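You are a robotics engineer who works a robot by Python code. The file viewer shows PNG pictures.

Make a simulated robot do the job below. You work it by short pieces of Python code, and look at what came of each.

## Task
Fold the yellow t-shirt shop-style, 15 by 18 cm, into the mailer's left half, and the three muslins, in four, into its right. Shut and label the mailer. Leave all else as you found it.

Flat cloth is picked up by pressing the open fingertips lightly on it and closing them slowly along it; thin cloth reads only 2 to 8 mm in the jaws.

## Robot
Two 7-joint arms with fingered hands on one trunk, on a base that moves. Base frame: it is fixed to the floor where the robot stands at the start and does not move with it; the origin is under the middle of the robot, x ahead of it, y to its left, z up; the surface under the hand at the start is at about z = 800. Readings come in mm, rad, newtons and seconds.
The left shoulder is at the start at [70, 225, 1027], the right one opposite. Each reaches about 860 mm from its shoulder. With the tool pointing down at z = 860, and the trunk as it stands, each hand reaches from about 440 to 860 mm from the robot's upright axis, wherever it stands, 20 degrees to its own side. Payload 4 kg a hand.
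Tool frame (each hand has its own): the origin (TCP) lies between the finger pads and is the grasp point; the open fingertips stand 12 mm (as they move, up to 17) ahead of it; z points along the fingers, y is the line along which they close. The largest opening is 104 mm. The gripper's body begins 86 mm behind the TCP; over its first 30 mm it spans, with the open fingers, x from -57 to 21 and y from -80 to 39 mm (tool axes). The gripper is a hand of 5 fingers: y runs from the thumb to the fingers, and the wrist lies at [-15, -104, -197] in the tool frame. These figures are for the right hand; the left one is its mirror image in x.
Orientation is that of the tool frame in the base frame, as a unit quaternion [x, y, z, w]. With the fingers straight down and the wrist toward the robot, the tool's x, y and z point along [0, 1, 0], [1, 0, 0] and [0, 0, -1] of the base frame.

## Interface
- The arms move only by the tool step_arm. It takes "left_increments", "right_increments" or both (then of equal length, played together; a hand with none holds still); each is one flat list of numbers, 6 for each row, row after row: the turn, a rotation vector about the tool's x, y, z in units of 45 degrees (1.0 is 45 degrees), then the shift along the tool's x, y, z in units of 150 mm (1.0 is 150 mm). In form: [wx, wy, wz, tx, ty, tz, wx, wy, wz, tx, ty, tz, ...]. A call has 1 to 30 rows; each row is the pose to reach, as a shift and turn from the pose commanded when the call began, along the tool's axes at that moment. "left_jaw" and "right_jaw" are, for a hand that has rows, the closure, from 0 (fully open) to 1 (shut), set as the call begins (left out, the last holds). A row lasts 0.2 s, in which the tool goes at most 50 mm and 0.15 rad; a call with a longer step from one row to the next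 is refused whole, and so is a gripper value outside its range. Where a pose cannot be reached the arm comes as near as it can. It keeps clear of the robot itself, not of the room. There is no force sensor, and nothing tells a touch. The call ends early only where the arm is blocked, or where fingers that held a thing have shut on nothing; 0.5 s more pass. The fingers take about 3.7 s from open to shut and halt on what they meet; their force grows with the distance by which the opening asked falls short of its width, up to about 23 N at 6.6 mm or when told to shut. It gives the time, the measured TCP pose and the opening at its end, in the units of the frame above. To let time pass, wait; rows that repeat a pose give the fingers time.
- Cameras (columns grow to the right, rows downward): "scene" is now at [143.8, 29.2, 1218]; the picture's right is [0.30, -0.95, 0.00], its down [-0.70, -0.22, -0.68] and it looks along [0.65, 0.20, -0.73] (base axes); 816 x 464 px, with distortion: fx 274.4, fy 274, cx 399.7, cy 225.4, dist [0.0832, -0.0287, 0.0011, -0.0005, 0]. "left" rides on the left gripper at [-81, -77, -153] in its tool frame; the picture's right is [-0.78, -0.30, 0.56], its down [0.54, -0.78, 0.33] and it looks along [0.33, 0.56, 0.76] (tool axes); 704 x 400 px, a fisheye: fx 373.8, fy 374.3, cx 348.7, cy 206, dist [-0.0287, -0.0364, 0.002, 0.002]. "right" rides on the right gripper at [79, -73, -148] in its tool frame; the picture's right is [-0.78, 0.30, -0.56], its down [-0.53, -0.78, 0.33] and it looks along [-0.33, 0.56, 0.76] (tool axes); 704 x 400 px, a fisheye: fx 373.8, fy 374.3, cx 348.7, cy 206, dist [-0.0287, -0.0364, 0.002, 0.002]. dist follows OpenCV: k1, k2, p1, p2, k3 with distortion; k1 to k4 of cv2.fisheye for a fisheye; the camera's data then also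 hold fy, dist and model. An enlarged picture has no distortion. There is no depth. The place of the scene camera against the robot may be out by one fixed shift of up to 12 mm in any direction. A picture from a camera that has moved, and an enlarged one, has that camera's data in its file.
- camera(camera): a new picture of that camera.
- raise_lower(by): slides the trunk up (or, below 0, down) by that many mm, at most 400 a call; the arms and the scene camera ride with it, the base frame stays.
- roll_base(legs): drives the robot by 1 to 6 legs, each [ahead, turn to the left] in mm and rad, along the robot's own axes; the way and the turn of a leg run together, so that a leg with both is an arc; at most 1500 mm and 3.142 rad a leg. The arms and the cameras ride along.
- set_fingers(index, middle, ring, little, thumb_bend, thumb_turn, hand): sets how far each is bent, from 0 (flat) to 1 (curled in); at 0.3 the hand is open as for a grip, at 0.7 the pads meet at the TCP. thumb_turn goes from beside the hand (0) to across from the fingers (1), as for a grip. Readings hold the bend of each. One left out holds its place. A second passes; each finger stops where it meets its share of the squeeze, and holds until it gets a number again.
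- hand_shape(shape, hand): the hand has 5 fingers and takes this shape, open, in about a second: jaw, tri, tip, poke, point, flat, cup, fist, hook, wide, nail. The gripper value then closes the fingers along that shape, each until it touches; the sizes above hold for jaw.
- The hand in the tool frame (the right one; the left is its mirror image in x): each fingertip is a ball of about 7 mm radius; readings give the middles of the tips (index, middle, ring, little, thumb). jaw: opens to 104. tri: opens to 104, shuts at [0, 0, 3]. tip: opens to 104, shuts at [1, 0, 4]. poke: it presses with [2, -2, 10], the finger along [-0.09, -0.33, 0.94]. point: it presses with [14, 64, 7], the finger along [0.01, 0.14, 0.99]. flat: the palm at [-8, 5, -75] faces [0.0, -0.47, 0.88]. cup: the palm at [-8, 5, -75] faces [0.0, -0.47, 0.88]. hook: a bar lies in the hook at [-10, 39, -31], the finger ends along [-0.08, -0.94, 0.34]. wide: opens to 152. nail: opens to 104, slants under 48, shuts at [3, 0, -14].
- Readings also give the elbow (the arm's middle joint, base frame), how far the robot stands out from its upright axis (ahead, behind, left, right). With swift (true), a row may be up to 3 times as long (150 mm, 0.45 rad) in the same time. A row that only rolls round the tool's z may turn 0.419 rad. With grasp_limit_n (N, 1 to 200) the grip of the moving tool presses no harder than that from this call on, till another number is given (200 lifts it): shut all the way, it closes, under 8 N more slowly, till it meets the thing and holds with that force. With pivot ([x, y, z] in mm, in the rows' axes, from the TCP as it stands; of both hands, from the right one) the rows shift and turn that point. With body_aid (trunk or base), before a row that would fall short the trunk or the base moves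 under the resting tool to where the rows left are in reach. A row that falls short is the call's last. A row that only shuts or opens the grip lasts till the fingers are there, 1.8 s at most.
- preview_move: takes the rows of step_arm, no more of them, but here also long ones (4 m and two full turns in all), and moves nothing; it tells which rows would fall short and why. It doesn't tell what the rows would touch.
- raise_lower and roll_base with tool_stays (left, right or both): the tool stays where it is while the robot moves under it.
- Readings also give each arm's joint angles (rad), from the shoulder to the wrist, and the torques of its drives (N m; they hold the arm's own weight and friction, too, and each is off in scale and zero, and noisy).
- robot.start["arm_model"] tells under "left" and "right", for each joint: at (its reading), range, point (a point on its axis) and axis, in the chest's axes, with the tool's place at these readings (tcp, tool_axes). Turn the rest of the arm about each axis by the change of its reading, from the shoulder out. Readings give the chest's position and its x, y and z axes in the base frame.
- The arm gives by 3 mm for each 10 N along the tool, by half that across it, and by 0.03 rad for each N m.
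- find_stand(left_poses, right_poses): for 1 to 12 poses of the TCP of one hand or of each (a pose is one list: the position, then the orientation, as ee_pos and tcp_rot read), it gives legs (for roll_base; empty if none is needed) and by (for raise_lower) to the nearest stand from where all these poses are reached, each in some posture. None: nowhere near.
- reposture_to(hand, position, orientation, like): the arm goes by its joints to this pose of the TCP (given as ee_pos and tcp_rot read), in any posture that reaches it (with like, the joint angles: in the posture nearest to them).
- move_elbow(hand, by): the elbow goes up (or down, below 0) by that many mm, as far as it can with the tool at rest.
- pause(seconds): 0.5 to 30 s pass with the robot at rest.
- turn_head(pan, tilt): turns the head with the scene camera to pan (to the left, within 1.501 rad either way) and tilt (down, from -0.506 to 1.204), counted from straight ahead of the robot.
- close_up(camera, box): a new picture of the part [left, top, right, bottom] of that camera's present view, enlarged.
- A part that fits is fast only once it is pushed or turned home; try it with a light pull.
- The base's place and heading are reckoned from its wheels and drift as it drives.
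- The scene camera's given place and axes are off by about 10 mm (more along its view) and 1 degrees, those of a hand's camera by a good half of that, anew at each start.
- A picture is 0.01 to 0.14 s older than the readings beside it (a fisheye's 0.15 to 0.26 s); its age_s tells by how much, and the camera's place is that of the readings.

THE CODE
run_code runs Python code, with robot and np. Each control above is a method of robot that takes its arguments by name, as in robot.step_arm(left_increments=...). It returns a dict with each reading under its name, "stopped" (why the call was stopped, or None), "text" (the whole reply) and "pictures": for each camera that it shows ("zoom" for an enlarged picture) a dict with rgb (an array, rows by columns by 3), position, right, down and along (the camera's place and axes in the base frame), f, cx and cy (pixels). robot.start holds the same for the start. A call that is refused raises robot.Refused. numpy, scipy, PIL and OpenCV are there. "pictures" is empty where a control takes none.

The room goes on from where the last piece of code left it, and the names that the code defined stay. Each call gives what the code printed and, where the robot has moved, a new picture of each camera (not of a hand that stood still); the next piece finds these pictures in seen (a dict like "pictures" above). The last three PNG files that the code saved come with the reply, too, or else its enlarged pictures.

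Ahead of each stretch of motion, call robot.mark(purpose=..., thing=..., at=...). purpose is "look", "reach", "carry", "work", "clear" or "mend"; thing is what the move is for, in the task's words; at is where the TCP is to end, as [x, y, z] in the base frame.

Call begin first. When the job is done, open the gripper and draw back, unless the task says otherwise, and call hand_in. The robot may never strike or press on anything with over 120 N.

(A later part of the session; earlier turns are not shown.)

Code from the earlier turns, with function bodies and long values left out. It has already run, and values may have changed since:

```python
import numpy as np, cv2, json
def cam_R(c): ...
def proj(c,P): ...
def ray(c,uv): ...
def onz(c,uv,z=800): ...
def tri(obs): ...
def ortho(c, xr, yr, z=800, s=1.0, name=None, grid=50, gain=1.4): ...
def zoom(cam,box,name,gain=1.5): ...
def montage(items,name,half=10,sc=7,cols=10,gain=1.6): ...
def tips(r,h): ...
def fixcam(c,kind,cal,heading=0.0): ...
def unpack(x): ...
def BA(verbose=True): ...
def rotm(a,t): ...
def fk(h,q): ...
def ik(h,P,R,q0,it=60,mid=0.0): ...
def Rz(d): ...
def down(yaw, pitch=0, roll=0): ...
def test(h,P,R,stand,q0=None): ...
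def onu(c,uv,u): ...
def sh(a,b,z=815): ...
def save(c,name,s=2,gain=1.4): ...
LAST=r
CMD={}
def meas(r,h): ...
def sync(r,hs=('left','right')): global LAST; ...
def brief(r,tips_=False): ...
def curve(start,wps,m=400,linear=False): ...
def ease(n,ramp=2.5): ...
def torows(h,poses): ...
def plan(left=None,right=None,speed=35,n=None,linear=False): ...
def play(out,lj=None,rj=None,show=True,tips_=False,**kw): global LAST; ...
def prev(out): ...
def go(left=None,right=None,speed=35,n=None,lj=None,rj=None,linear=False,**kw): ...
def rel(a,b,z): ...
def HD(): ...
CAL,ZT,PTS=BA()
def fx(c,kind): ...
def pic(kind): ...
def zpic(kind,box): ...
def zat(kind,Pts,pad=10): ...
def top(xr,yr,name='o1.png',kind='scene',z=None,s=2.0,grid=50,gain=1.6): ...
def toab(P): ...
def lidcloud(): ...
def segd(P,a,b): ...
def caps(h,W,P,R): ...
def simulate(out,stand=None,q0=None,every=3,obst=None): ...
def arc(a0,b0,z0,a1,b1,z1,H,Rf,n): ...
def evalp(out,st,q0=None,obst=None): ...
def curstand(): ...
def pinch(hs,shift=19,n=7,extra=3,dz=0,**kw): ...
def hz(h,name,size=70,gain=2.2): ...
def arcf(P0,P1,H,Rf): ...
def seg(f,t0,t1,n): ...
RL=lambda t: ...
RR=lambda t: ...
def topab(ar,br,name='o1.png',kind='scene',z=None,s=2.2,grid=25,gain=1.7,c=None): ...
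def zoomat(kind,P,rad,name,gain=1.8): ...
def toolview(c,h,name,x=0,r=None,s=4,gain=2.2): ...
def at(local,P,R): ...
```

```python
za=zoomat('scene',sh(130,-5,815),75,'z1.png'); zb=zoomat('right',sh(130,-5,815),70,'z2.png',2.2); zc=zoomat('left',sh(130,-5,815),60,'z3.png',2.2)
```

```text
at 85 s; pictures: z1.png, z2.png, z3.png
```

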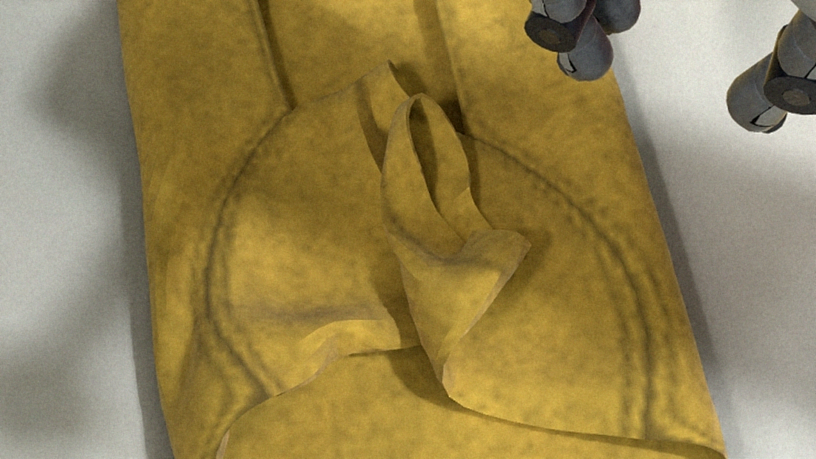

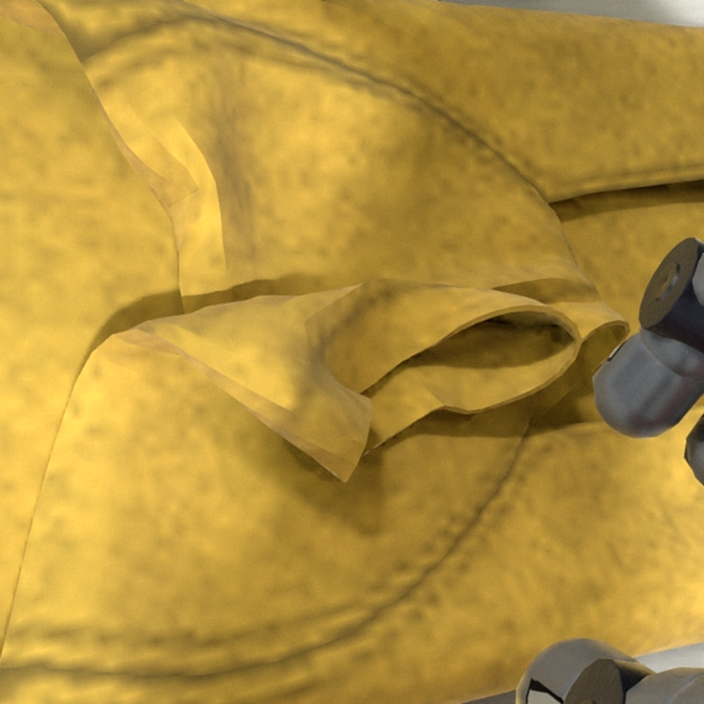

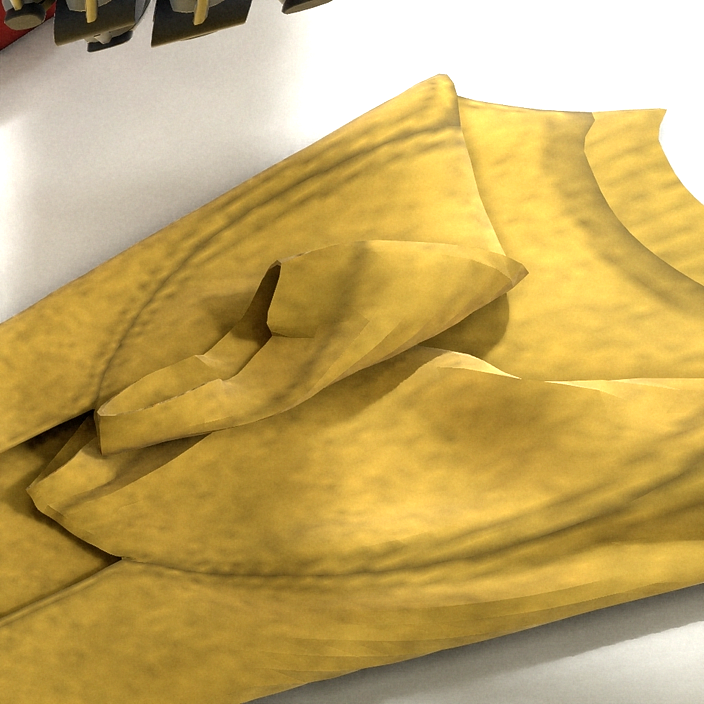

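```python
def T3(L):
    for nm,ob in L:
        X,e=tri(ob); print(nm,'ab',toab(X).round(1),'xyz',X.round(1),np.round(e,1))
T3([('cuff top corner',[(za,(531,244)),(zb,(346,481))]),('cuff far',[(za,(417,93)),(zb,(579,337)),(zc,(97,412))]),('cuff pinch',[(za,(470,237)),(zb,(367,397)),(zc,(278,262))]),
('bend near',[(za,(448,378)),(zb,(118,335)),(zc,(527,272))]),('L cuff far',[(za,(390,61)),(zb,(627,327)),(zc,(27,490))]),('L pit',[(za,(293,108)),(zb,(551,203)),(zc,(122,559))]),('R pit',[(za,(465,133)),(zb,(527,428)),(zc,(95,409))]),
('R shoulder',[(za,(728,455)),(zc,(443,76))])])
```

```text
cuff top corner ab [110.8 -39.9] xyz [499.3 496.2 825.5] [0.8 0.8]
cuff far ab [164.9 -12.4] xyz [549.7 530.  828.9] [1.2 1.2 1.5]
cuff pinch ab [112.7 -26.7] xyz [499.6 509.5 834.7] [5.9 1.  6.3]
bend near ab [ 73.1 -10.7] xyz [458.3 520.7 818.2] [1.1 0.3 0.8]
L cuff far ab [188.1  -4.8] xyz [571.8 540.3 813.6] [0.7 0.8 0.2]
L pit ab [175.3  26.8] xyz [555.3 570.1 809.5] [0.7 0.4 0.6]
R pit ab [160.1 -26.2] xyz [546.6 515.7 810.7] [1.3 1.  0.7]
R shoulder ab [ 45.8 -87.2] xyz [440.4 441.4 811.9] [1.4 1.4]
at 85 s; pictures: none, as the robot has not moved
```

```python
THr=[0,-28.3,3]; Rr=down(88,24)
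appr=plan(left=[(sh(336,45,860),down(-75,0)),(sh(336,45,817),down(-75,0))],
          right=[at(THr,sh(122,-72,850),Rr),at(THr,sh(124,-62,822),Rr)],speed=16)
print(evalp(appr,curstand())[:2])
robot.mark(purpose='work', thing='yellow t-shirt', at=[float(v) for v in at(THr,sh(130,50,820),Rr)[0]])
r=play(appr,rj=0.6,show=False)
r=go(right=[at(THr,sh(126,-15,822),Rr),at(THr,sh(128,15,822),Rr),at(THr,sh(130,48,819),Rr)],n=11,show=False)
r=go(right=[at(THr,sh(130,54,845),Rr),(sh(90,-20,905),down(65,10))],speed=28)
topab((-25,400),(-160,160));
```

```text
({'left': [0, (0.79, 2), (83, 'upper-cab')], 'right': [0, (0.49, 4), (42, 'wrist-lid')]}, (136, 'cam-palm'))
t=93.4 stopped=None base=[43.5, 528.0, -0.046] chest z=1176.5
 left: [713.1 607.8 817.7] err [0.4 0.3 0.7] rot err 0.2 w=21.0 q=[ 1.17  0.39 -1.26  0.89  1.71 -1.03 -0.98] elbow=[423.0, 845.0, 1060.0]
 right: [475.9 513.1 905.3] err [-0.4 -0.4  0.3] rot err 0.3 w=40.2 q=[ 1.47  0.72 -1.79  2.13  1.01 -0.59  0.47] elbow=[359.0, 87.0, 1147.0]
  >> right joints allow a turn about the tool's z of: [2.443, -0.175]
at 93 s; pictures: scene, right, left, o1.png
```

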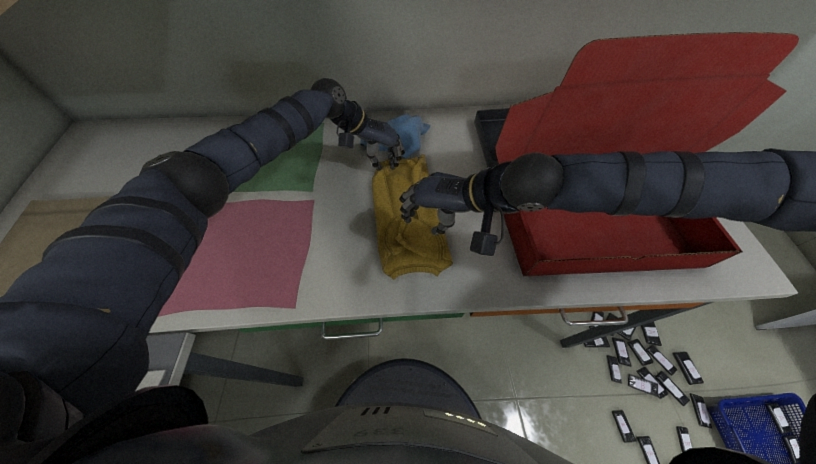

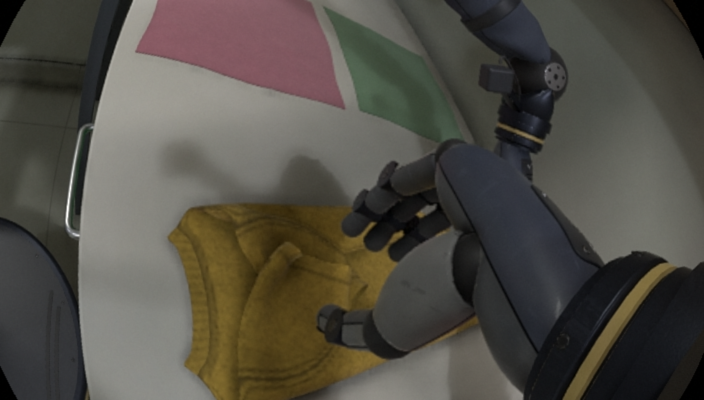

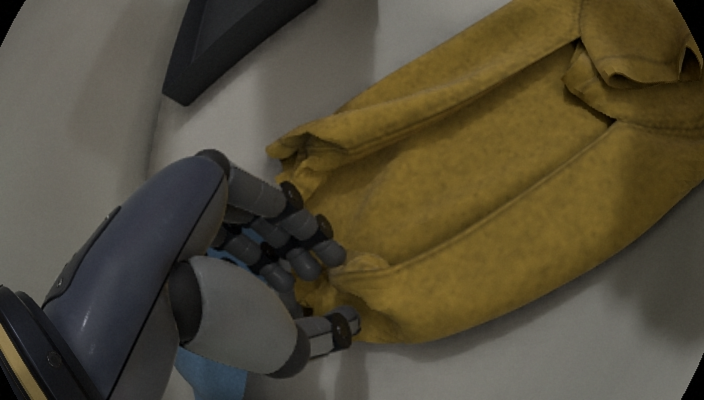

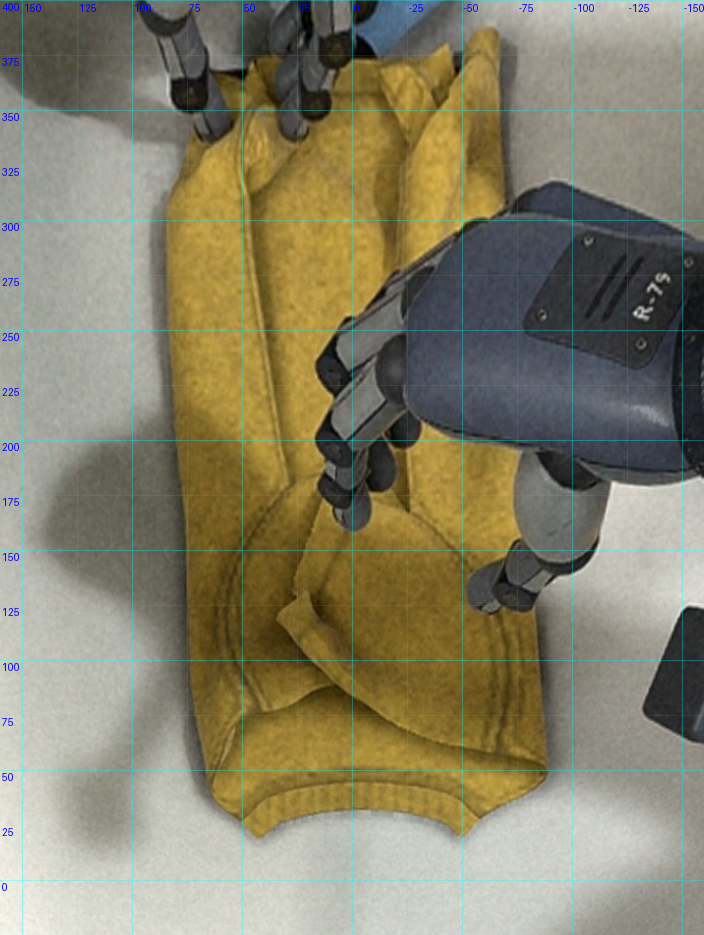

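```python
RLh=down(-17,6); RRh=down(39,6)
def back(P,R,s):
    d=R[:,1].copy(); d[2]=0; d/=np.linalg.norm(d); return np.array(P,float)-d*s
PL=back(sh(51,50,814),RLh,14); PR=back(sh(55,-70,814),RRh,14)
appr=plan(left=[(sh(330,55,860),down(-70,0)),(sh(170,100,895),down(-40,3)),(PL+[5,8,40],RLh),(PL+[0,0,7],RLh)],
          right=[(PR+[10,-10,70],down(45,6)),(PR+[0,0,40],RRh),(PR+[0,0,7],RRh)],speed=30)
res,arms,q=evalp(appr,curstand()); print(res,arms)
half={'left':[(sh(a,50+(a-50)*.08,z),down(-17,p)) for a,z,p in [(50,815,6),(75,900,6),(105,975,10),(200,930,20),(258,840,25),(320,835,25)]],
      'right':[(sh(a+8,-70+(a-50)*.08,z),down(39,p)) for a,z,p in [(50,815,6),(75,900,6),(105,975,10),(200,930,20),(258,840,25),(320,835,25)]]}
simulate(half,q0=q,every=1);
```

```text
{'left': [0, (0.04, 4), (81, 'upper-cab')], 'right': [0, (0.16, 4), (70, 'wrist-lid')]} (25, 'cam-cam')
 0 | l e0 m0.16(q4) elb[320. 939. 985.] clr 149 upper-cab | r e0 m0.28(q4) elb[ 302.   68. 1043.] clr 72 wrist-lid | arms 12 cam-cam
 1 | l e0 m0.07(q4) elb[ 353.  938. 1024.] clr 123 upper-cab | r e0 m0.23(q4) elb[ 328.   70. 1088.] clr 114 palm-lid | arms 12 cam-cam
 2 | l e0 m0.05(q4) elb[ 374.  942. 1065.] clr 96 upper-cab | r e0 m0.25(q4) elb[ 340.   71. 1123.] clr 95 palm-lid | arms 21 cam-cam
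 3 | l e0 m0.29(q4) elb[ 341.  969. 1050.] clr 110 upper-cab | r e0 m0.55(q4) elb[ 347.   93. 1081.] clr 49 palm-lid | arms 42 cam-cam
 4 | l e0 m0.59(q4) elb[ 324.  959. 1011.] clr 135 upper-cab | r e0 m0.89(q4) elb[ 348.  129. 1027.] clr 15 wrist-lid | arms 52 cam-cam
 5 | l e0 m0.81(q4) elb[ 345.  944. 1019.] clr 127 upper-cab | r e0 m0.83(q2) elb[ 383.  169. 1048.] clr -18 wrist-lid | arms 52 cam-cam
at 93 s; pictures: none, as the robot has not moved
```

```python
print(prev(appr).split('\n')[0])
robot.mark(purpose='reach', thing='yellow t-shirt', at=[float(v) for v in PR])
r=play(appr,lj=0.72,rj=0.72,tips_=True)
topab((-25,400),(-160,160)); hz('left','z1.png',80); hz('right','z2.png',80);
```

```text
every row is in reach
t=96.9 stopped=None base=[43.5, 528.0, -0.046] chest z=1175.9
 left: [416.1 582.4 820.6] err [ 0.4  0.  -0.4] rot err 0.2 w=29.0 q=[ 0.78  0.72 -1.54  2.4   0.06 -1.51  1.37] elbow=[321.0, 943.0, 989.0]
    tips [[-5.5, 20.9, 4.2], [11.0, 22.2, 4.1], [27.7, 22.0, 0.3], [42.2, 23.6, -11.8], [-0.7, -21.6, 2.7]] bend [0.59, 0.59, 0.59, 0.59, 0.59, 1.0]
 right: [436.3 450.3 820.8] err [-0.3 -0.5 -0.2] rot err 0.2 w=28.3 q=[ 1.12  0.84 -1.76  2.29  0.34 -0.94  1.08] elbow=[308.0, 60.0, 1071.0]
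    tips [[5.3, 22.3, 3.9], [-11.3, 22.2, 3.8], [-26.9, 22.2, -0.1], [-42.1, 24.1, -11.8], [-0.2, -22.2, 2.2]] bend [0.59, 0.59, 0.59, 0.59, 0.59, 1.0]
  >> left joints allow a turn about the tool's z of: [5.236, -0.524] | right joints allow a turn about the tool's z of: [1.222, -0.698]
at 97 s; pictures: scene, right, left, o1.png, z1.png, z2.png
```

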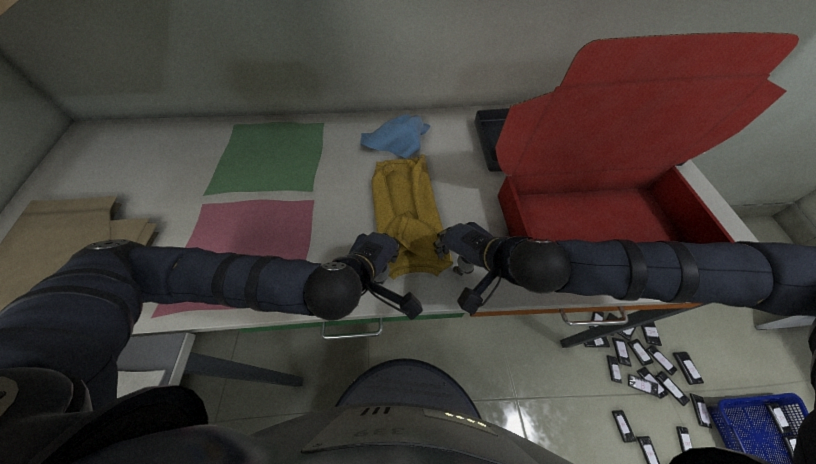

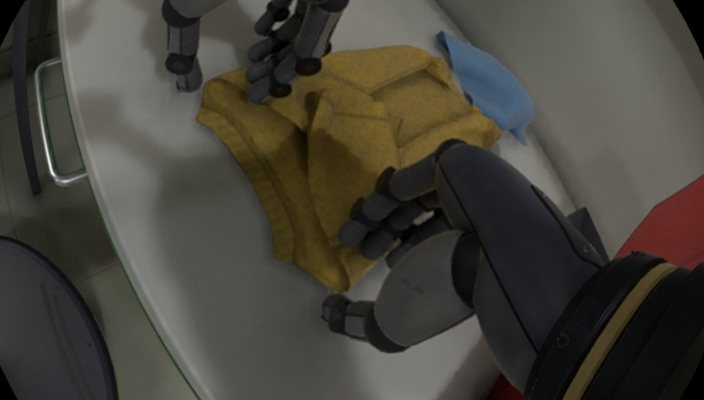

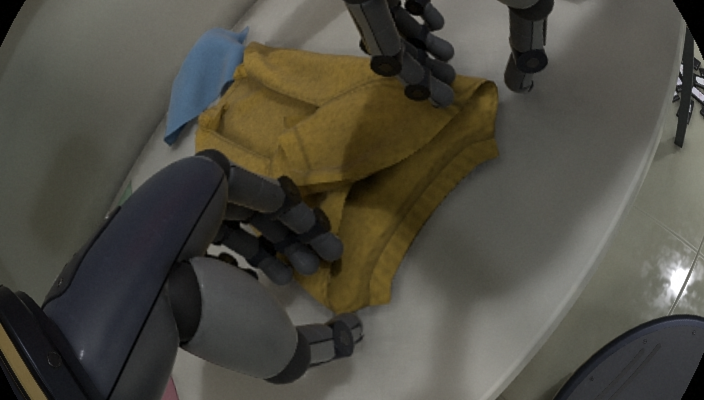

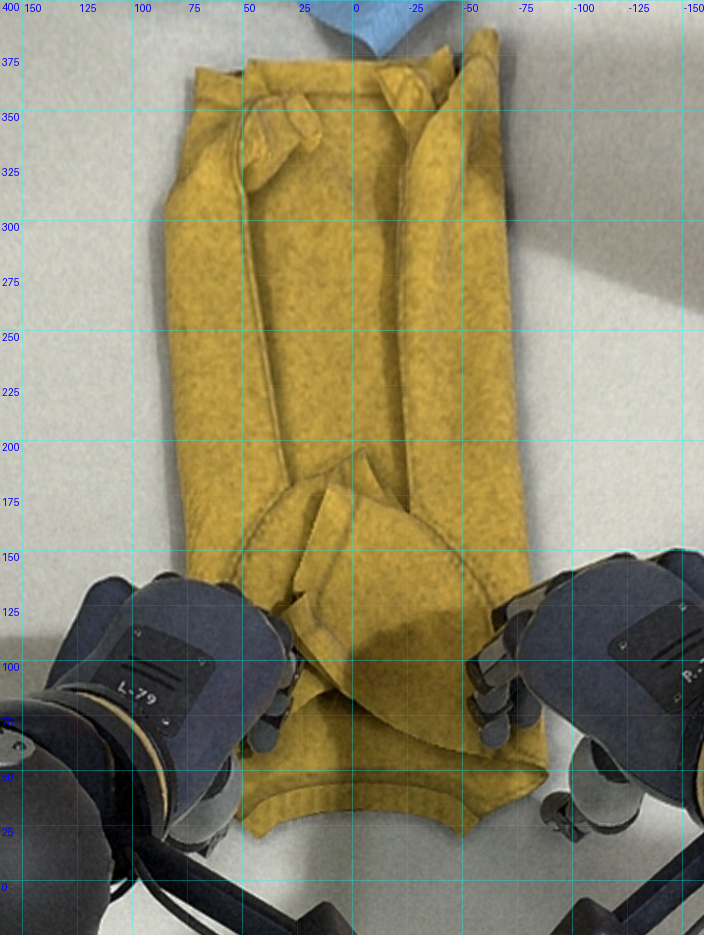

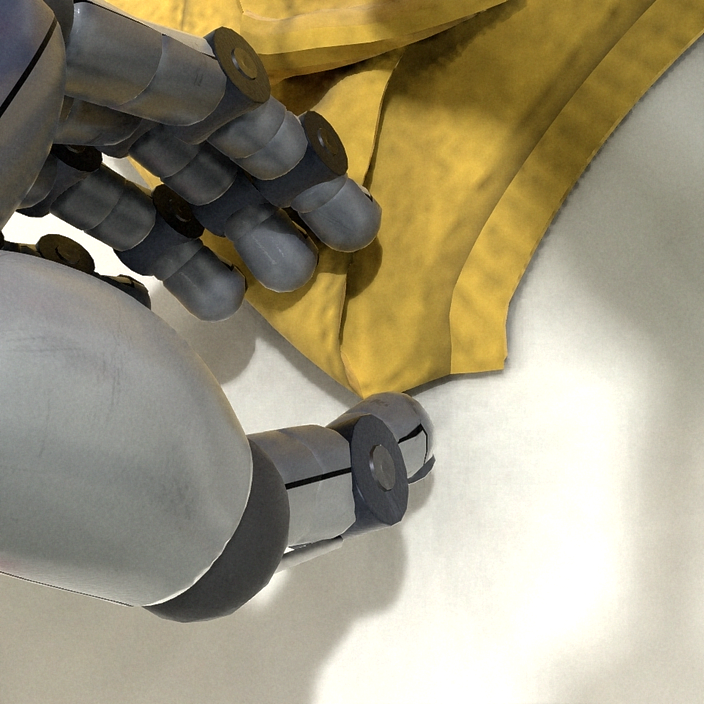

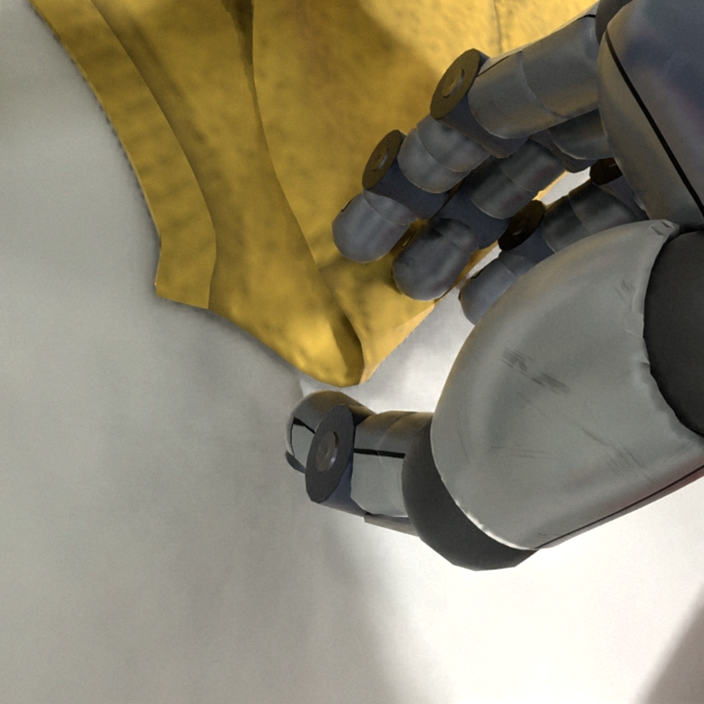

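```python
r=go(left=[(PL+[0,0,-1],RLh)],right=[(PR+[0,0,-1],RRh)],n=3)
robot.mark(purpose='work', thing='yellow t-shirt', at=[float(v) for v in sh(266,-53,840)])
r=pinch(('left','right'),shift=-14,n=5,extra=2)
r=go(left=[(sh(56,50.5,845),RLh),(sh(68,51.5,885),RLh)],right=[(sh(60,-69.5,845),RRh),(sh(73,-68.5,885),RRh)],n=7,tips_=True)
```

```text
t=98.0 stopped=None base=[43.5, 528.0, -0.046] chest z=1176.0
 left: [416.  582.4 814.6] err [0.3 0.  1.6] rot err 0.2 w=29.4 q=[ 0.76  0.72 -1.54  2.39  0.05 -1.5   1.37] elbow=[319.0, 944.0, 988.0]
 right: [436.7 451.1 814.5] err [0.1 0.3 1.5] rot err 0.2 w=28.3 q=[ 1.11  0.83 -1.76  2.28  0.32 -0.93  1.08] elbow=[308.0, 61.0, 1067.0]
  >> left joints allow a turn about the tool's z of: [1.396, -1.222] | right joints allow a turn about the tool's z of: [1.222, -0.873]
t=99.9 stopped=None base=[43.5, 528.0, -0.046] chest z=1175.8
 left: [428.5 578.  814.6] err [-0.6 -0.3  1.6] rot err 0.3 w=0.0 q=[ 0.78  0.7  -1.52  2.35  0.08 -1.48  1.35] elbow=[324.0, 940.0, 988.0]
    tips [[-6.2, 2.9, 4.8], [10.6, 1.6, 3.3], [28.8, 0.3, 0.5], [40.9, 0.5, -12.9], [0.1, -5.3, 4.1]] bend [0.71, 0.71, 0.72, 0.72, 0.7, 1.0]
 right: [446.6 460.1 814.7] err [-0.9  0.5  1.7] rot err 0.2 w=0.0 q=[ 1.12  0.79 -1.75  2.24  0.34 -0.93  1.08] elbow=[317.0, 69.0, 1065.0]
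    tips [[6.1, -0.8, 3.2], [-12.6, 5.7, 4.4], [-29.1, 0.7, -0.2], [-42.9, 2.0, -11.8], [-1.9, -4.1, 4.1]] bend [0.71, 0.7, 0.72, 0.72, 0.7, 1.0]
  >> left joints allow a turn about the tool's z of: [1.396, -1.222] | right joints allow a turn about the tool's z of: [1.222, -0.873]
t=101.9 stopped=None base=[43.5, 528.0, -0.046] chest z=1176.2
 left: [446.3 581.9 884.8] err [ 0.5  0.1 -0.2] rot err 0.2 w=0.0 q=[ 0.92  0.7  -1.39  2.44  0.32 -1.59  1.3 ] elbow=[349.0, 939.0, 1019.0]
    tips [[-6.2, 1.3, 4.3], [12.5, -0.3, 3.3], [28.8, 0.3, 0.5], [40.9, 0.5, -12.9], [3.1, -0.1, 2.2]] bend [0.7, 0.72, 0.72, 0.72, 0.7, 1.0]
 right: [465.5 463.1 885.3] err [ 0.3 -0.2  0.3] rot err 0.2 w=0.0 q=[ 1.3   0.8  -1.68  2.3   0.6  -1.    1.02] elbow=[333.0, 68.0, 1108.0]
    tips [[6.8, 0.2, 3.4], [-12.9, 5.6, 4.7], [-29.1, 0.7, -0.2], [-42.9, 2.0, -11.8], [-1.3, -2.6, 2.7]] bend [0.71, 0.7, 0.72, 0.72, 0.7, 1.0]
  >> left joints allow a turn about the tool's z of: [4.538, -0.524] | right joints allow a turn about the tool's z of: [1.92, -0.698]
at 102 s; pictures: scene, right, left
```

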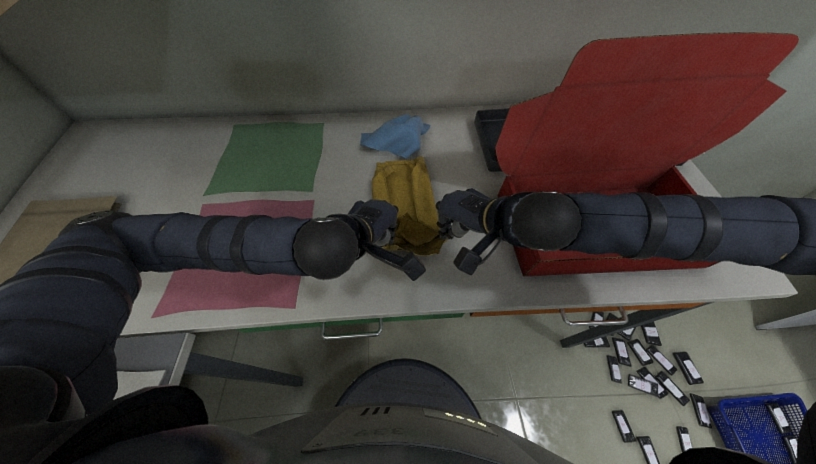

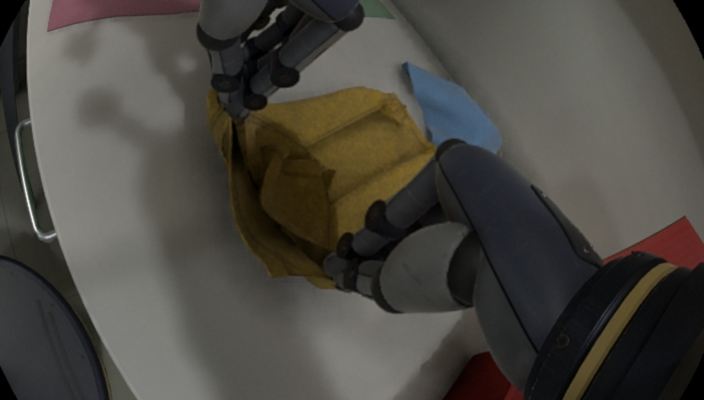

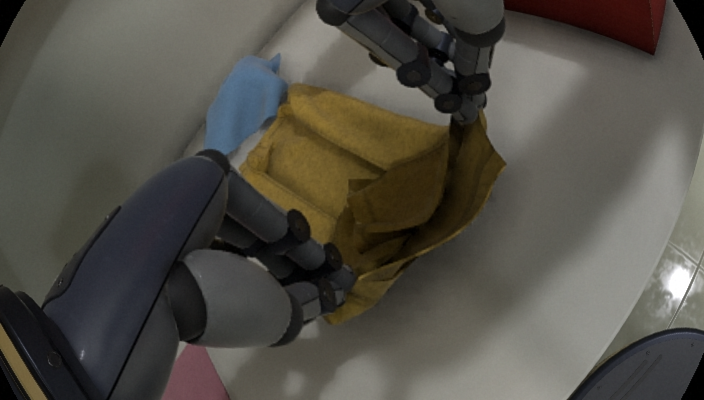

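```python
def both(a,z,p,bl=0,br=0,yl=-17,yr=39):
    return (sh(a,54+(a-50)*.08+bl,z),down(yl,p)),(sh(a+10,-75+(a-50)*.08+br,z),down(yr,p))
w=[both(78,930,10),both(100,972,14)]
r=go(left=[x[0] for x in w],right=[x[1] for x in w],n=8,tips_=True)
topab((-25,400),(-160,160));
```

```text
t=103.7 stopped=None base=[43.5, 528.0, -0.046] chest z=1176.7
 left: [468.  590.1 952.5] err [ -8.8  -2.  -19.5] rot err 2.1 w=0.0 q=[ 1.04  0.73 -1.28  2.51  0.42 -1.64  1.28] elbow=[363.0, 945.0, 1050.0]
    tips [[-6.2, 1.3, 4.3], [12.5, -0.3, 3.3], [28.8, 0.3, 0.5], [40.9, 0.5, -12.9], [3.1, -0.1, 2.2]] bend [0.7, 0.72, 0.72, 0.72, 0.7, 1.0]
 right: [495.9 463.5 961. ] err [ -6.3  -1.7 -11. ] rot err 1.1 w=0.0 q=[ 1.4   0.85 -1.57  2.32  0.72 -0.96  0.97] elbow=[327.0, 56.0, 1138.0]
    tips [[6.8, 0.2, 3.4], [-12.9, 5.6, 4.7], [-29.1, 0.7, -0.2], [-42.9, 2.0, -11.8], [-1.3, -2.6, 2.7]] bend [0.71, 0.7, 0.72, 0.72, 0.7, 1.0]
  >> left hand out of reach, approached as far as the arm can: row 6 (row 6: joint 4 at its end (1 is at the shoulder); short by 8.0 mm and 0.017 rad) | left joints allow a turn about the tool's z of: [4.538, -0.349] | right joints allow a turn about the tool's z of: [1.92, -3.84]
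at 105 s; pictures: scene, right, left, o1.png
```

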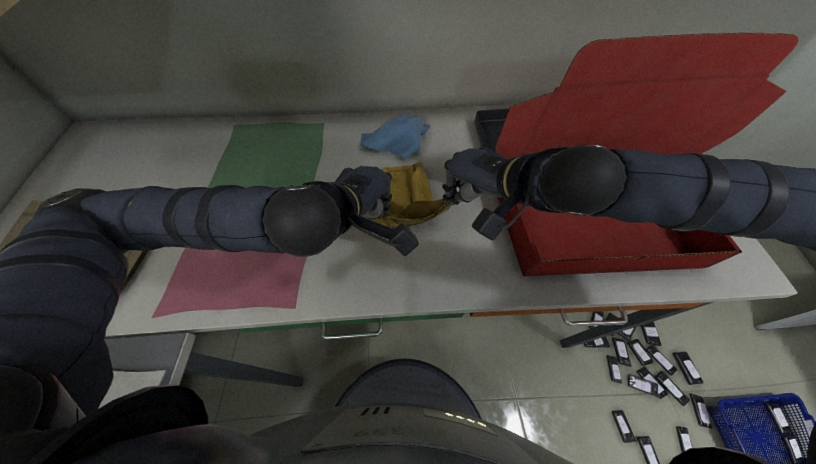

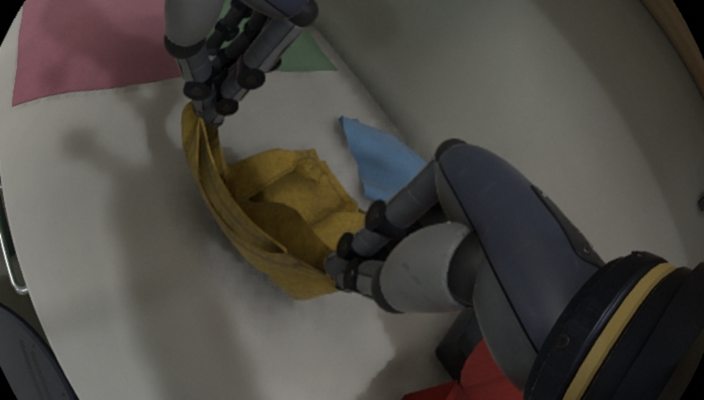

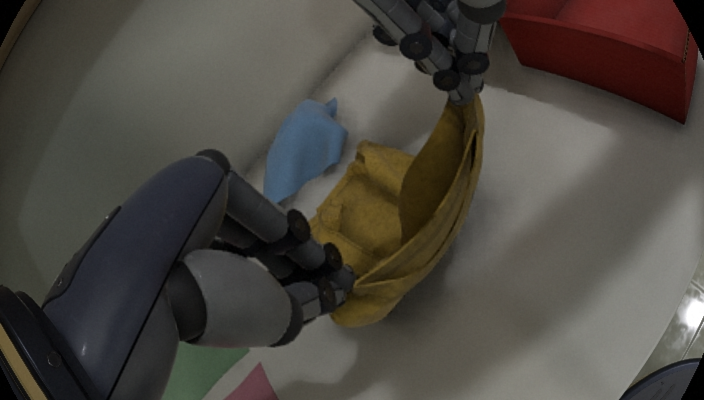

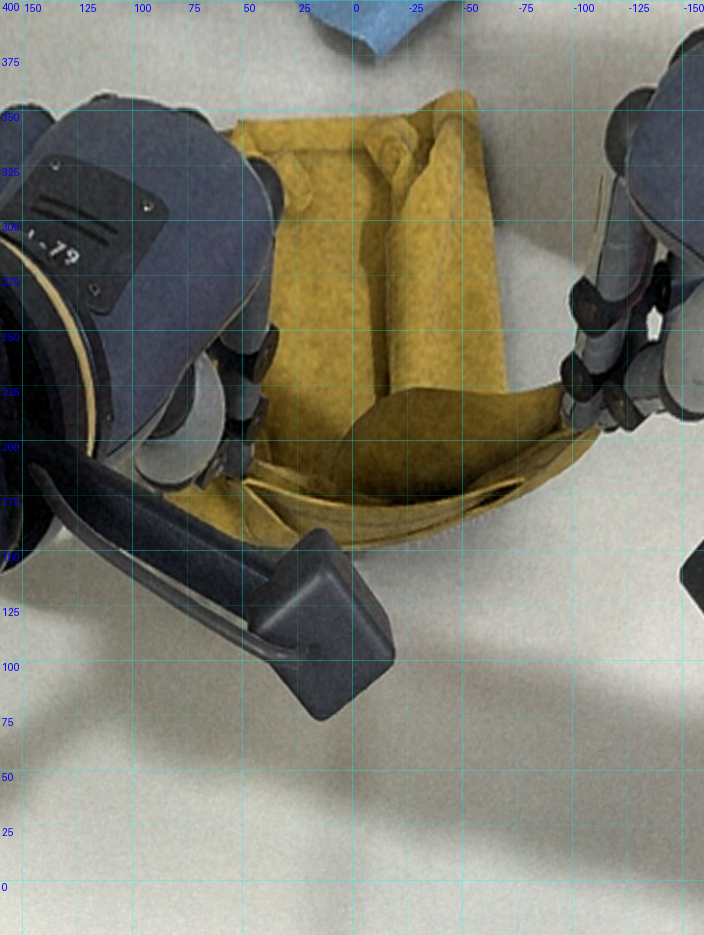

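```python
import re
def cmd_from_preview():
    r=robot.preview_move(left_increments=[0]*6,right_increments=[0]*6); print(r['text']); return r
r0=cmd_from_preview()
print(tips(LAST,'left').round(),tips(LAST,'right').round())
sync(LAST)
w=[both(170,950,16),both(260,900,22,yl=-22,yr=33),both(315,845,25,yl=-26,yr=28),both(345,838,25,yl=-26,yr=28)]
pl=plan(left=[x[0] for x in w],right=[x[1] for x in w],n=16)
simulate(pl,every=2);
```

```text
every row is in reach
left fingertips at the last pose, as now bent (base frame): [[469.0, 583.0, 949.0], [472.0, 601.0, 949.0], [476.0, 616.0, 952.0], [478.0, 630.0, 965.0], [468.0, 592.0, 950.0]]
right fingertips at the last pose, as now bent (base frame): [[492.0, 469.0, 957.0], [509.0, 457.0, 957.0], [513.0, 441.0, 960.0], [522.0, 429.0, 973.0], [496.0, 461.0, 957.0]]
[[468. 584. 949.]
 [472. 602. 949.]
 [477. 618. 952.]
 [478. 630. 965.]
 [469. 593. 950.]] [[492. 469. 958.]
 [509. 458. 958.]
 [515. 441. 961.]
 [522. 430. 973.]
 [495. 461. 958.]]
 1 | l e0 m0.05(q4) elb[ 377.  959. 1114.] clr 63 upper-cab | r e0 m0.25(q4) elb[ 332.   61. 1136.] clr 87 palm-lid | arms 37 cam-cam
 3 | l e0 m0.15(q4) elb[ 367.  971. 1117.] clr 64 upper-cab | r e0 m0.40(q4) elb[ 344.   74. 1128.] clr 65 palm-lid | arms 42 cam-cam
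 5 | l e0 m0.26(q4) elb[ 359.  978. 1114.] clr 66 upper-cab | r e0 m0.53(q4) elb[ 355.   90. 1115.] clr 48 palm-lid | arms 46 cam-cam
 7 | l e0 m0.39(q4) elb[ 353.  981. 1103.] clr 76 upper-cab | r e0 m0.66(q4) elb[ 363.  108. 1093.] clr 29 wrist-lid | arms 50 cam-cam
 9 | l e0 m0.54(q4) elb[ 350.  979. 1089.] clr 85 upper-cab | r e0 m0.81(q4) elb[ 369.  128. 1069.] clr 15 wrist-lid | arms 53 cam-cam
11 | l e0 m0.70(q4) elb[ 350.  972. 1072.] clr 96 upper-cab | r e0 m0.89(q2) elb[ 371.  152. 1041.] clr 10 wrist-lid | arms 55 cam-cam
13 | l e0 m0.87(q4) elb[ 358.  959. 1062.] clr 100 upper-cab | r e0 m0.80(q2) elb[ 378.  180. 1029.] clr 4 wrist-lid | arms 56 cam-cam
15 | l e0 m0.95(q4) elb[ 364.  952. 1063.] clr 98 upper-cab | r e0 m0.75(q2) elb[ 386.  194. 1032.] clr -1 wrist-lid | arms 56 cam-cam
at 105 s; pictures: scene
```

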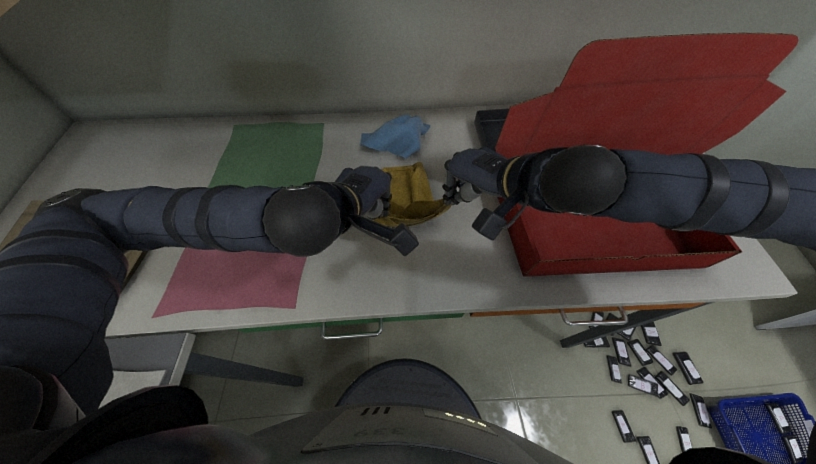

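```python
def play(out,lj=None,rj=None,show=True,tips_=False,**kw):
    global LAST
    n=len(next(iter(out.values()))); 
    for i in range(0,n,30):
        a={h+'_increments':torows(h,ps[i:i+30]) for h,ps in out.items()}
        if i==0:
            if lj is not None: a['left_jaw']=float(lj)
            if rj is not None: a['right_jaw']=float(rj)
        r=robot.step_arm(**a,**kw); LAST=r
        for h,ps in out.items(): CMD[h]=(np.array(ps[i:i+30][-1][0],float),ps[i:i+30][-1][1])
        if r['stopped'] or 'out of reach' in r['text'] or 'short by' in r['text']:
            brief(r,True); sync(r,list(out)); raise RuntimeError('move ended early')
    if show: brief(r,tips_)
    return r
w=[both(165,950,15,yl=-24,yr=30),both(250,905,20,yl=-32,yr=18),both(300,855,22,yl=-36,yr=12)]
w2=w+[both(345,838,22,yl=-36,yr=12),both(385,838,22,yl=-36,yr=12)]
simulate(plan(left=[x[0] for x in w2],right=[x[1] for x in w2],n=16),every=2);
```

```text
1 | l e0 m0.05(q4) elb[ 372.  965. 1113.] clr 64 upper-cab | r e0 m0.25(q4) elb[ 336.   65. 1134.] clr 86 palm-lid | arms 36 cam-cam
 3 | l e0 m0.18(q4) elb[ 355.  985. 1120.] clr 63 upper-cab | r e0 m0.39(q4) elb[ 355.   88. 1120.] clr 63 palm-lid | arms 37 cam-cam
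 5 | l e0 m0.33(q4) elb[ 345.  992. 1116.] clr 67 upper-cab | r e0 m0.53(q4) elb[ 369.  113. 1100.] clr 52 palm-lid | arms 38 cam-cam
 7 | l e0 m0.51(q4) elb[ 343.  991. 1105.] clr 76 upper-cab | r e0 m0.69(q4) elb[ 378.  140. 1075.] clr 49 wrist-lid | arms 39 cam-cam
 9 | l e0 m0.69(q4) elb[ 348.  982. 1091.] clr 85 upper-cab | r e0 m0.84(q2) elb[ 383.  168. 1050.] clr 43 wrist-lid | arms 39 cam-cam
11 | l e0 m0.90(q4) elb[ 362.  966. 1086.] clr 84 upper-cab | r e0 m0.73(q2) elb[ 389.  199. 1036.] clr 44 wrist-lid | arms 39 cam-cam
13 | l e0 m0.80(q3) elb[ 389.  940. 1105.] clr 68 upper-cab | r e0 m0.62(q2) elb[ 402.  235. 1040.] clr 30 fore-lid | arms 39 cam-cam
15 | l e0 m0.67(q3) elb[ 403.  926. 1120.] clr 58 upper-cab | r e0 m0.57(q2) elb[ 407.  253. 1043.] clr 23 fore-lid | arms 39 cam-cam
at 105 s; pictures: none, as the robot has not moved
```

```python
robot.mark(purpose='work', thing='yellow t-shirt', at=[float(v) for v in w[-1][1][0]])
r=go(left=[x[0] for x in w],right=[x[1] for x in w],n=15)
topab((100,420),(-160,160));
```

```text
t=108.1 stopped=None base=[43.5, 528.0, -0.046] chest z=1176.4
 left: [673.1 630.6 854.7] err [-0.3 -1.4 -0.3] rot err 0.2 w=0.0 q=[ 1.01  0.83 -1.35  1.7   0.63 -0.46  0.65] elbow=[341.0, 972.0, 1054.0]
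 right: [698.4 504.2 853.4] err [-0.5 -0.9 -1.6] rot err 0.4 w=0.0 q=[ 1.16  0.38 -1.56  1.54  0.18 -0.96  1.35] elbow=[391.0, 185.0, 1051.0]
  >> left joints allow a turn about the tool's z of: [0.175, -2.269] | right joints allow a turn about the tool's z of: [2.094, -1.047]
at 109 s; pictures: scene, right, left, o1.png
```

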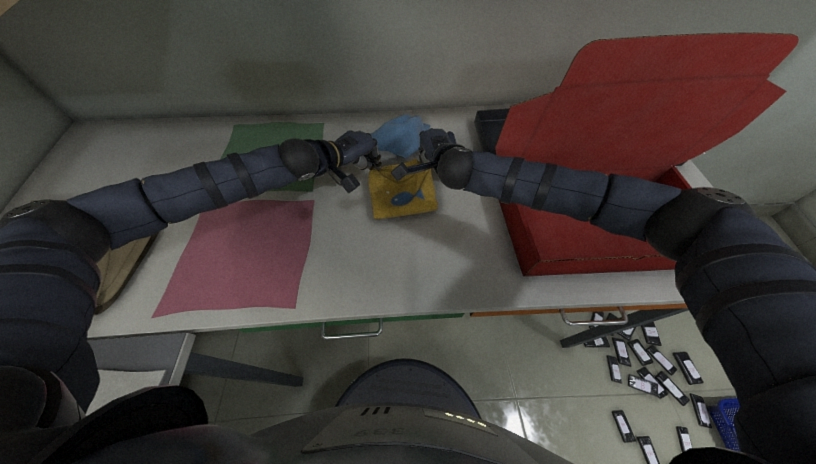

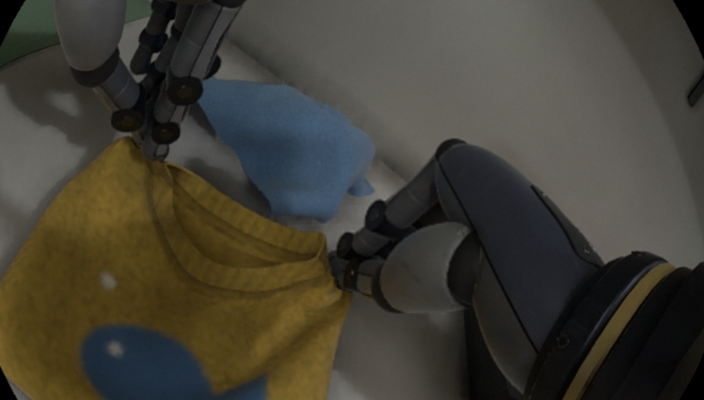

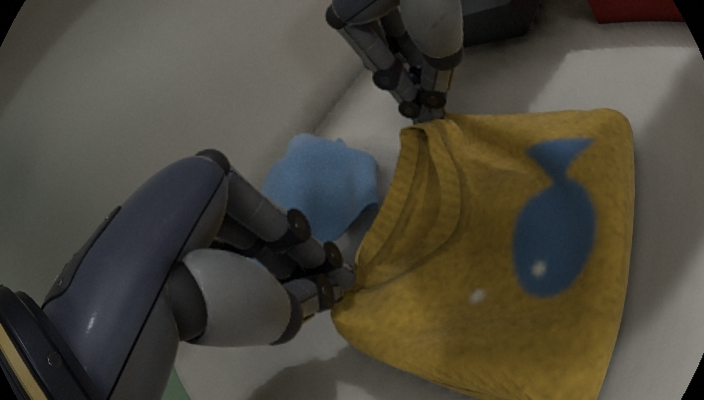

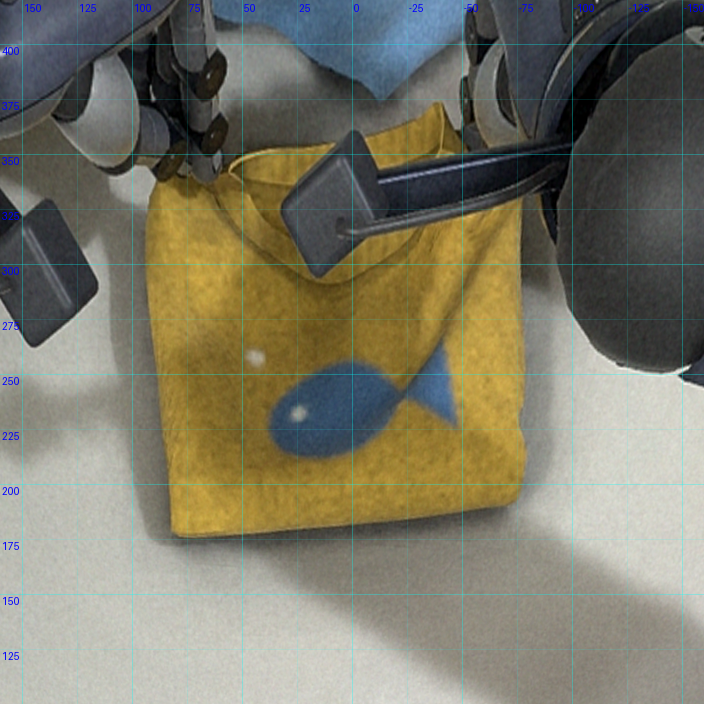

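```python
w=[both(322,838,24,yl=-34,yr=14),both(333,828,25,yl=-32,yr=16)]
r=go(left=[x[0] for x in w],right=[x[1] for x in w],n=6)
topab((100,420),(-160,160),z=ZT+15); hz('left','z1.png',130); hz('right','z2.png',130);
```

```text
t=113.1 stopped=None base=[43.5, 528.0, -0.046] chest z=1176.4
 left: [705.6 637.2 827.5] err [-0.3 -1.4 -0.5] rot err 0.2 w=0.0 q=[ 0.9   0.75 -1.26  1.56  0.49 -0.39  0.7 ] elbow=[341.0, 953.0, 1024.0]
 right: [731.1 511.  826.6] err [-0.2 -0.7 -1.4] rot err 0.4 w=0.0 q=[ 1.12  0.32 -1.56  1.35  0.1  -0.75  1.35] elbow=[391.0, 202.0, 1037.0]
  >> left joints allow a turn about the tool's z of: [0.175, -3.491] | right joints allow a turn about the tool's z of: [1.92, -1.92]
at 117 s; pictures: scene, right, left, o1.png, z1.png, z2.png
```

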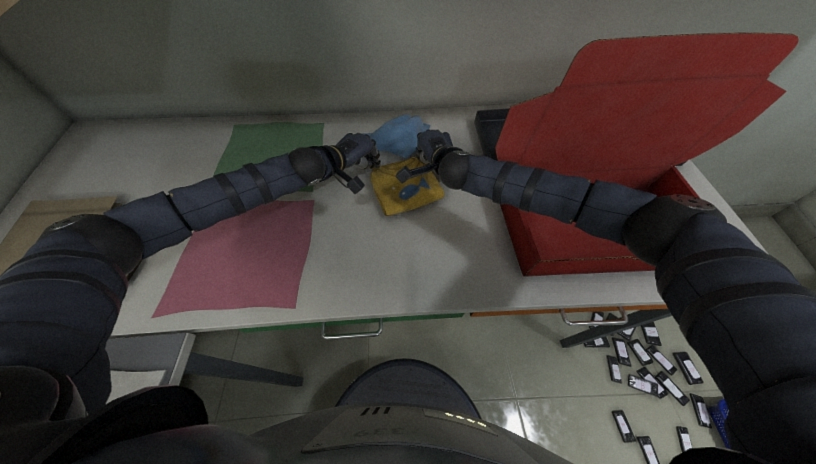

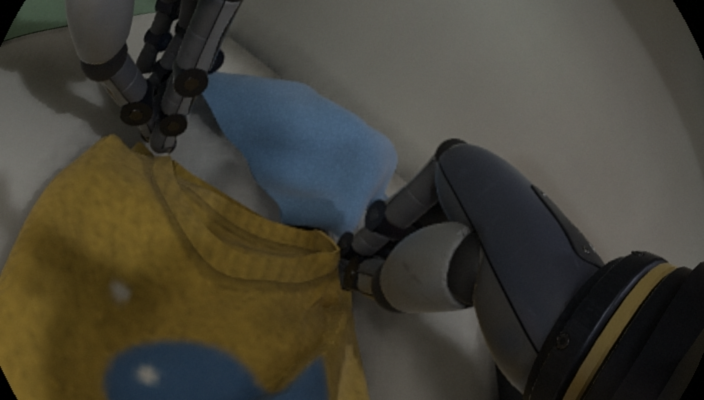

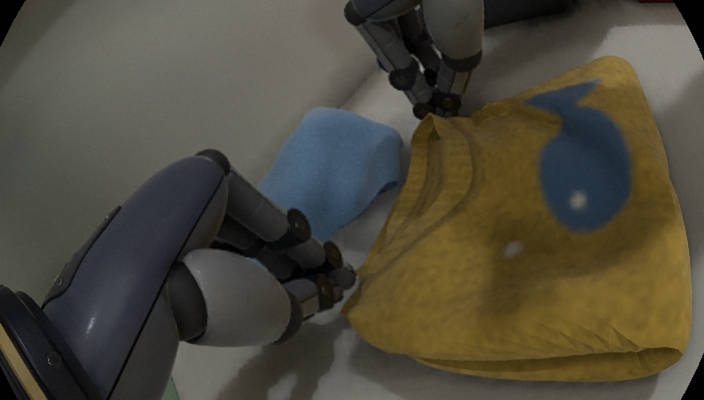

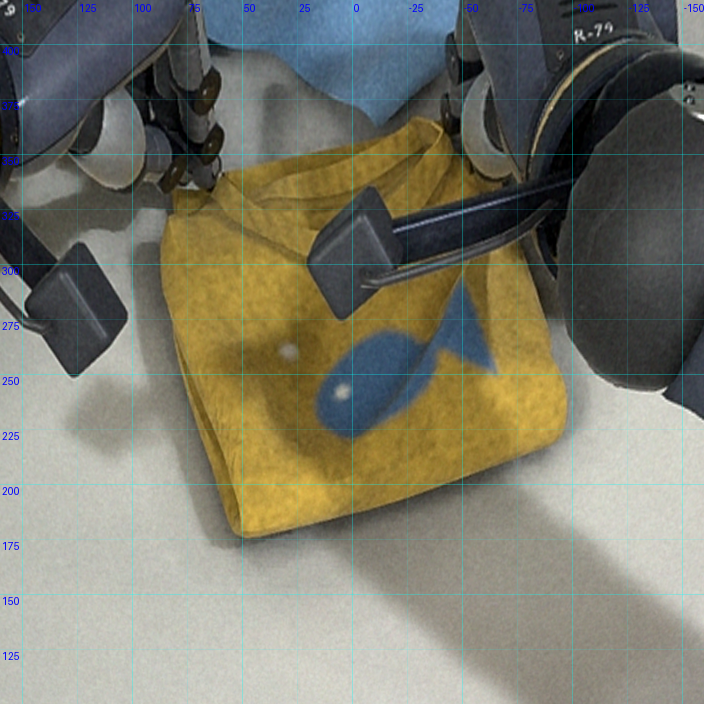

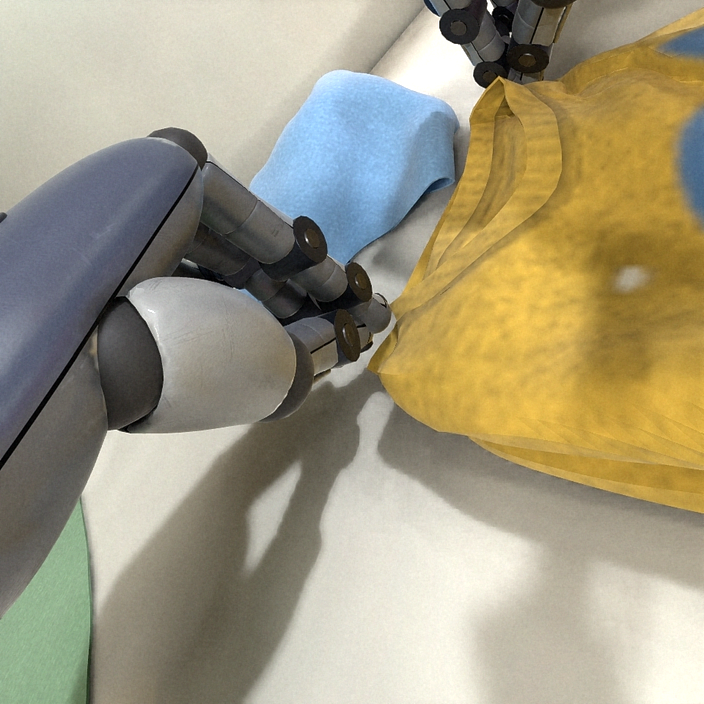

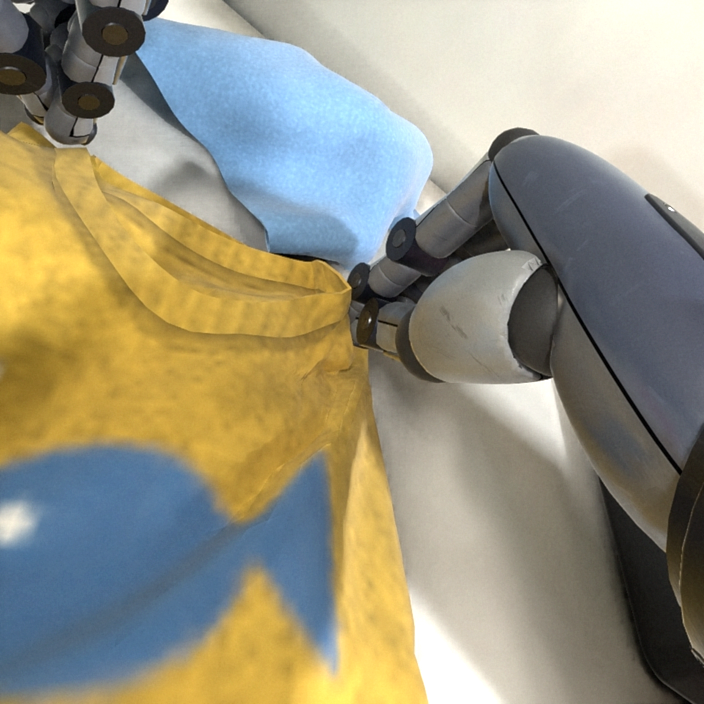

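```python
robot.mark(purpose='clear', thing='yellow t-shirt', at=[float(v) for v in sh(200,-110,930)])
r=go(left=[(sh(340,84,845),down(-32,22))],right=[(sh(352,-58,832),down(16,25))],n=5,lj=0.6,rj=0.65,show=False)
r=go(left=[(sh(338,95,875),down(-32,20)),(sh(290,170,925),down(-25,10))],right=[(sh(350,-60,870),down(14,22)),(sh(270,-70,925),down(12,15)),(sh(140,-130,935),down(15,5))],speed=32)
topab((100,420),(-160,160),z=ZT+15);
```

```text
t=122.5 stopped=None base=[43.5, 528.0, -0.046] chest z=1175.9
 left: [652.2 725.7 924.5] err [ 0.2 -0.4 -0.5] rot err 0.3 w=39.5 q=[ 1.25  1.04 -1.4   1.86  0.96 -0.78  0.61] elbow=[315.0, 1018.0, 1122.0]
 right: [538.5 410.1 934.7] err [-0.6 -0.2 -0.3] rot err 0.1 w=37.1 q=[ 1.39  0.8  -1.56  2.2   0.72 -1.24  1.21] elbow=[337.0, 67.0, 1132.0]
  >> left joints allow a turn about the tool's z of: [3.142, -2.618] | right joints allow a turn about the tool's z of: [1.92, -3.84]
at 122 s; pictures: scene, right, left, o1.png
```

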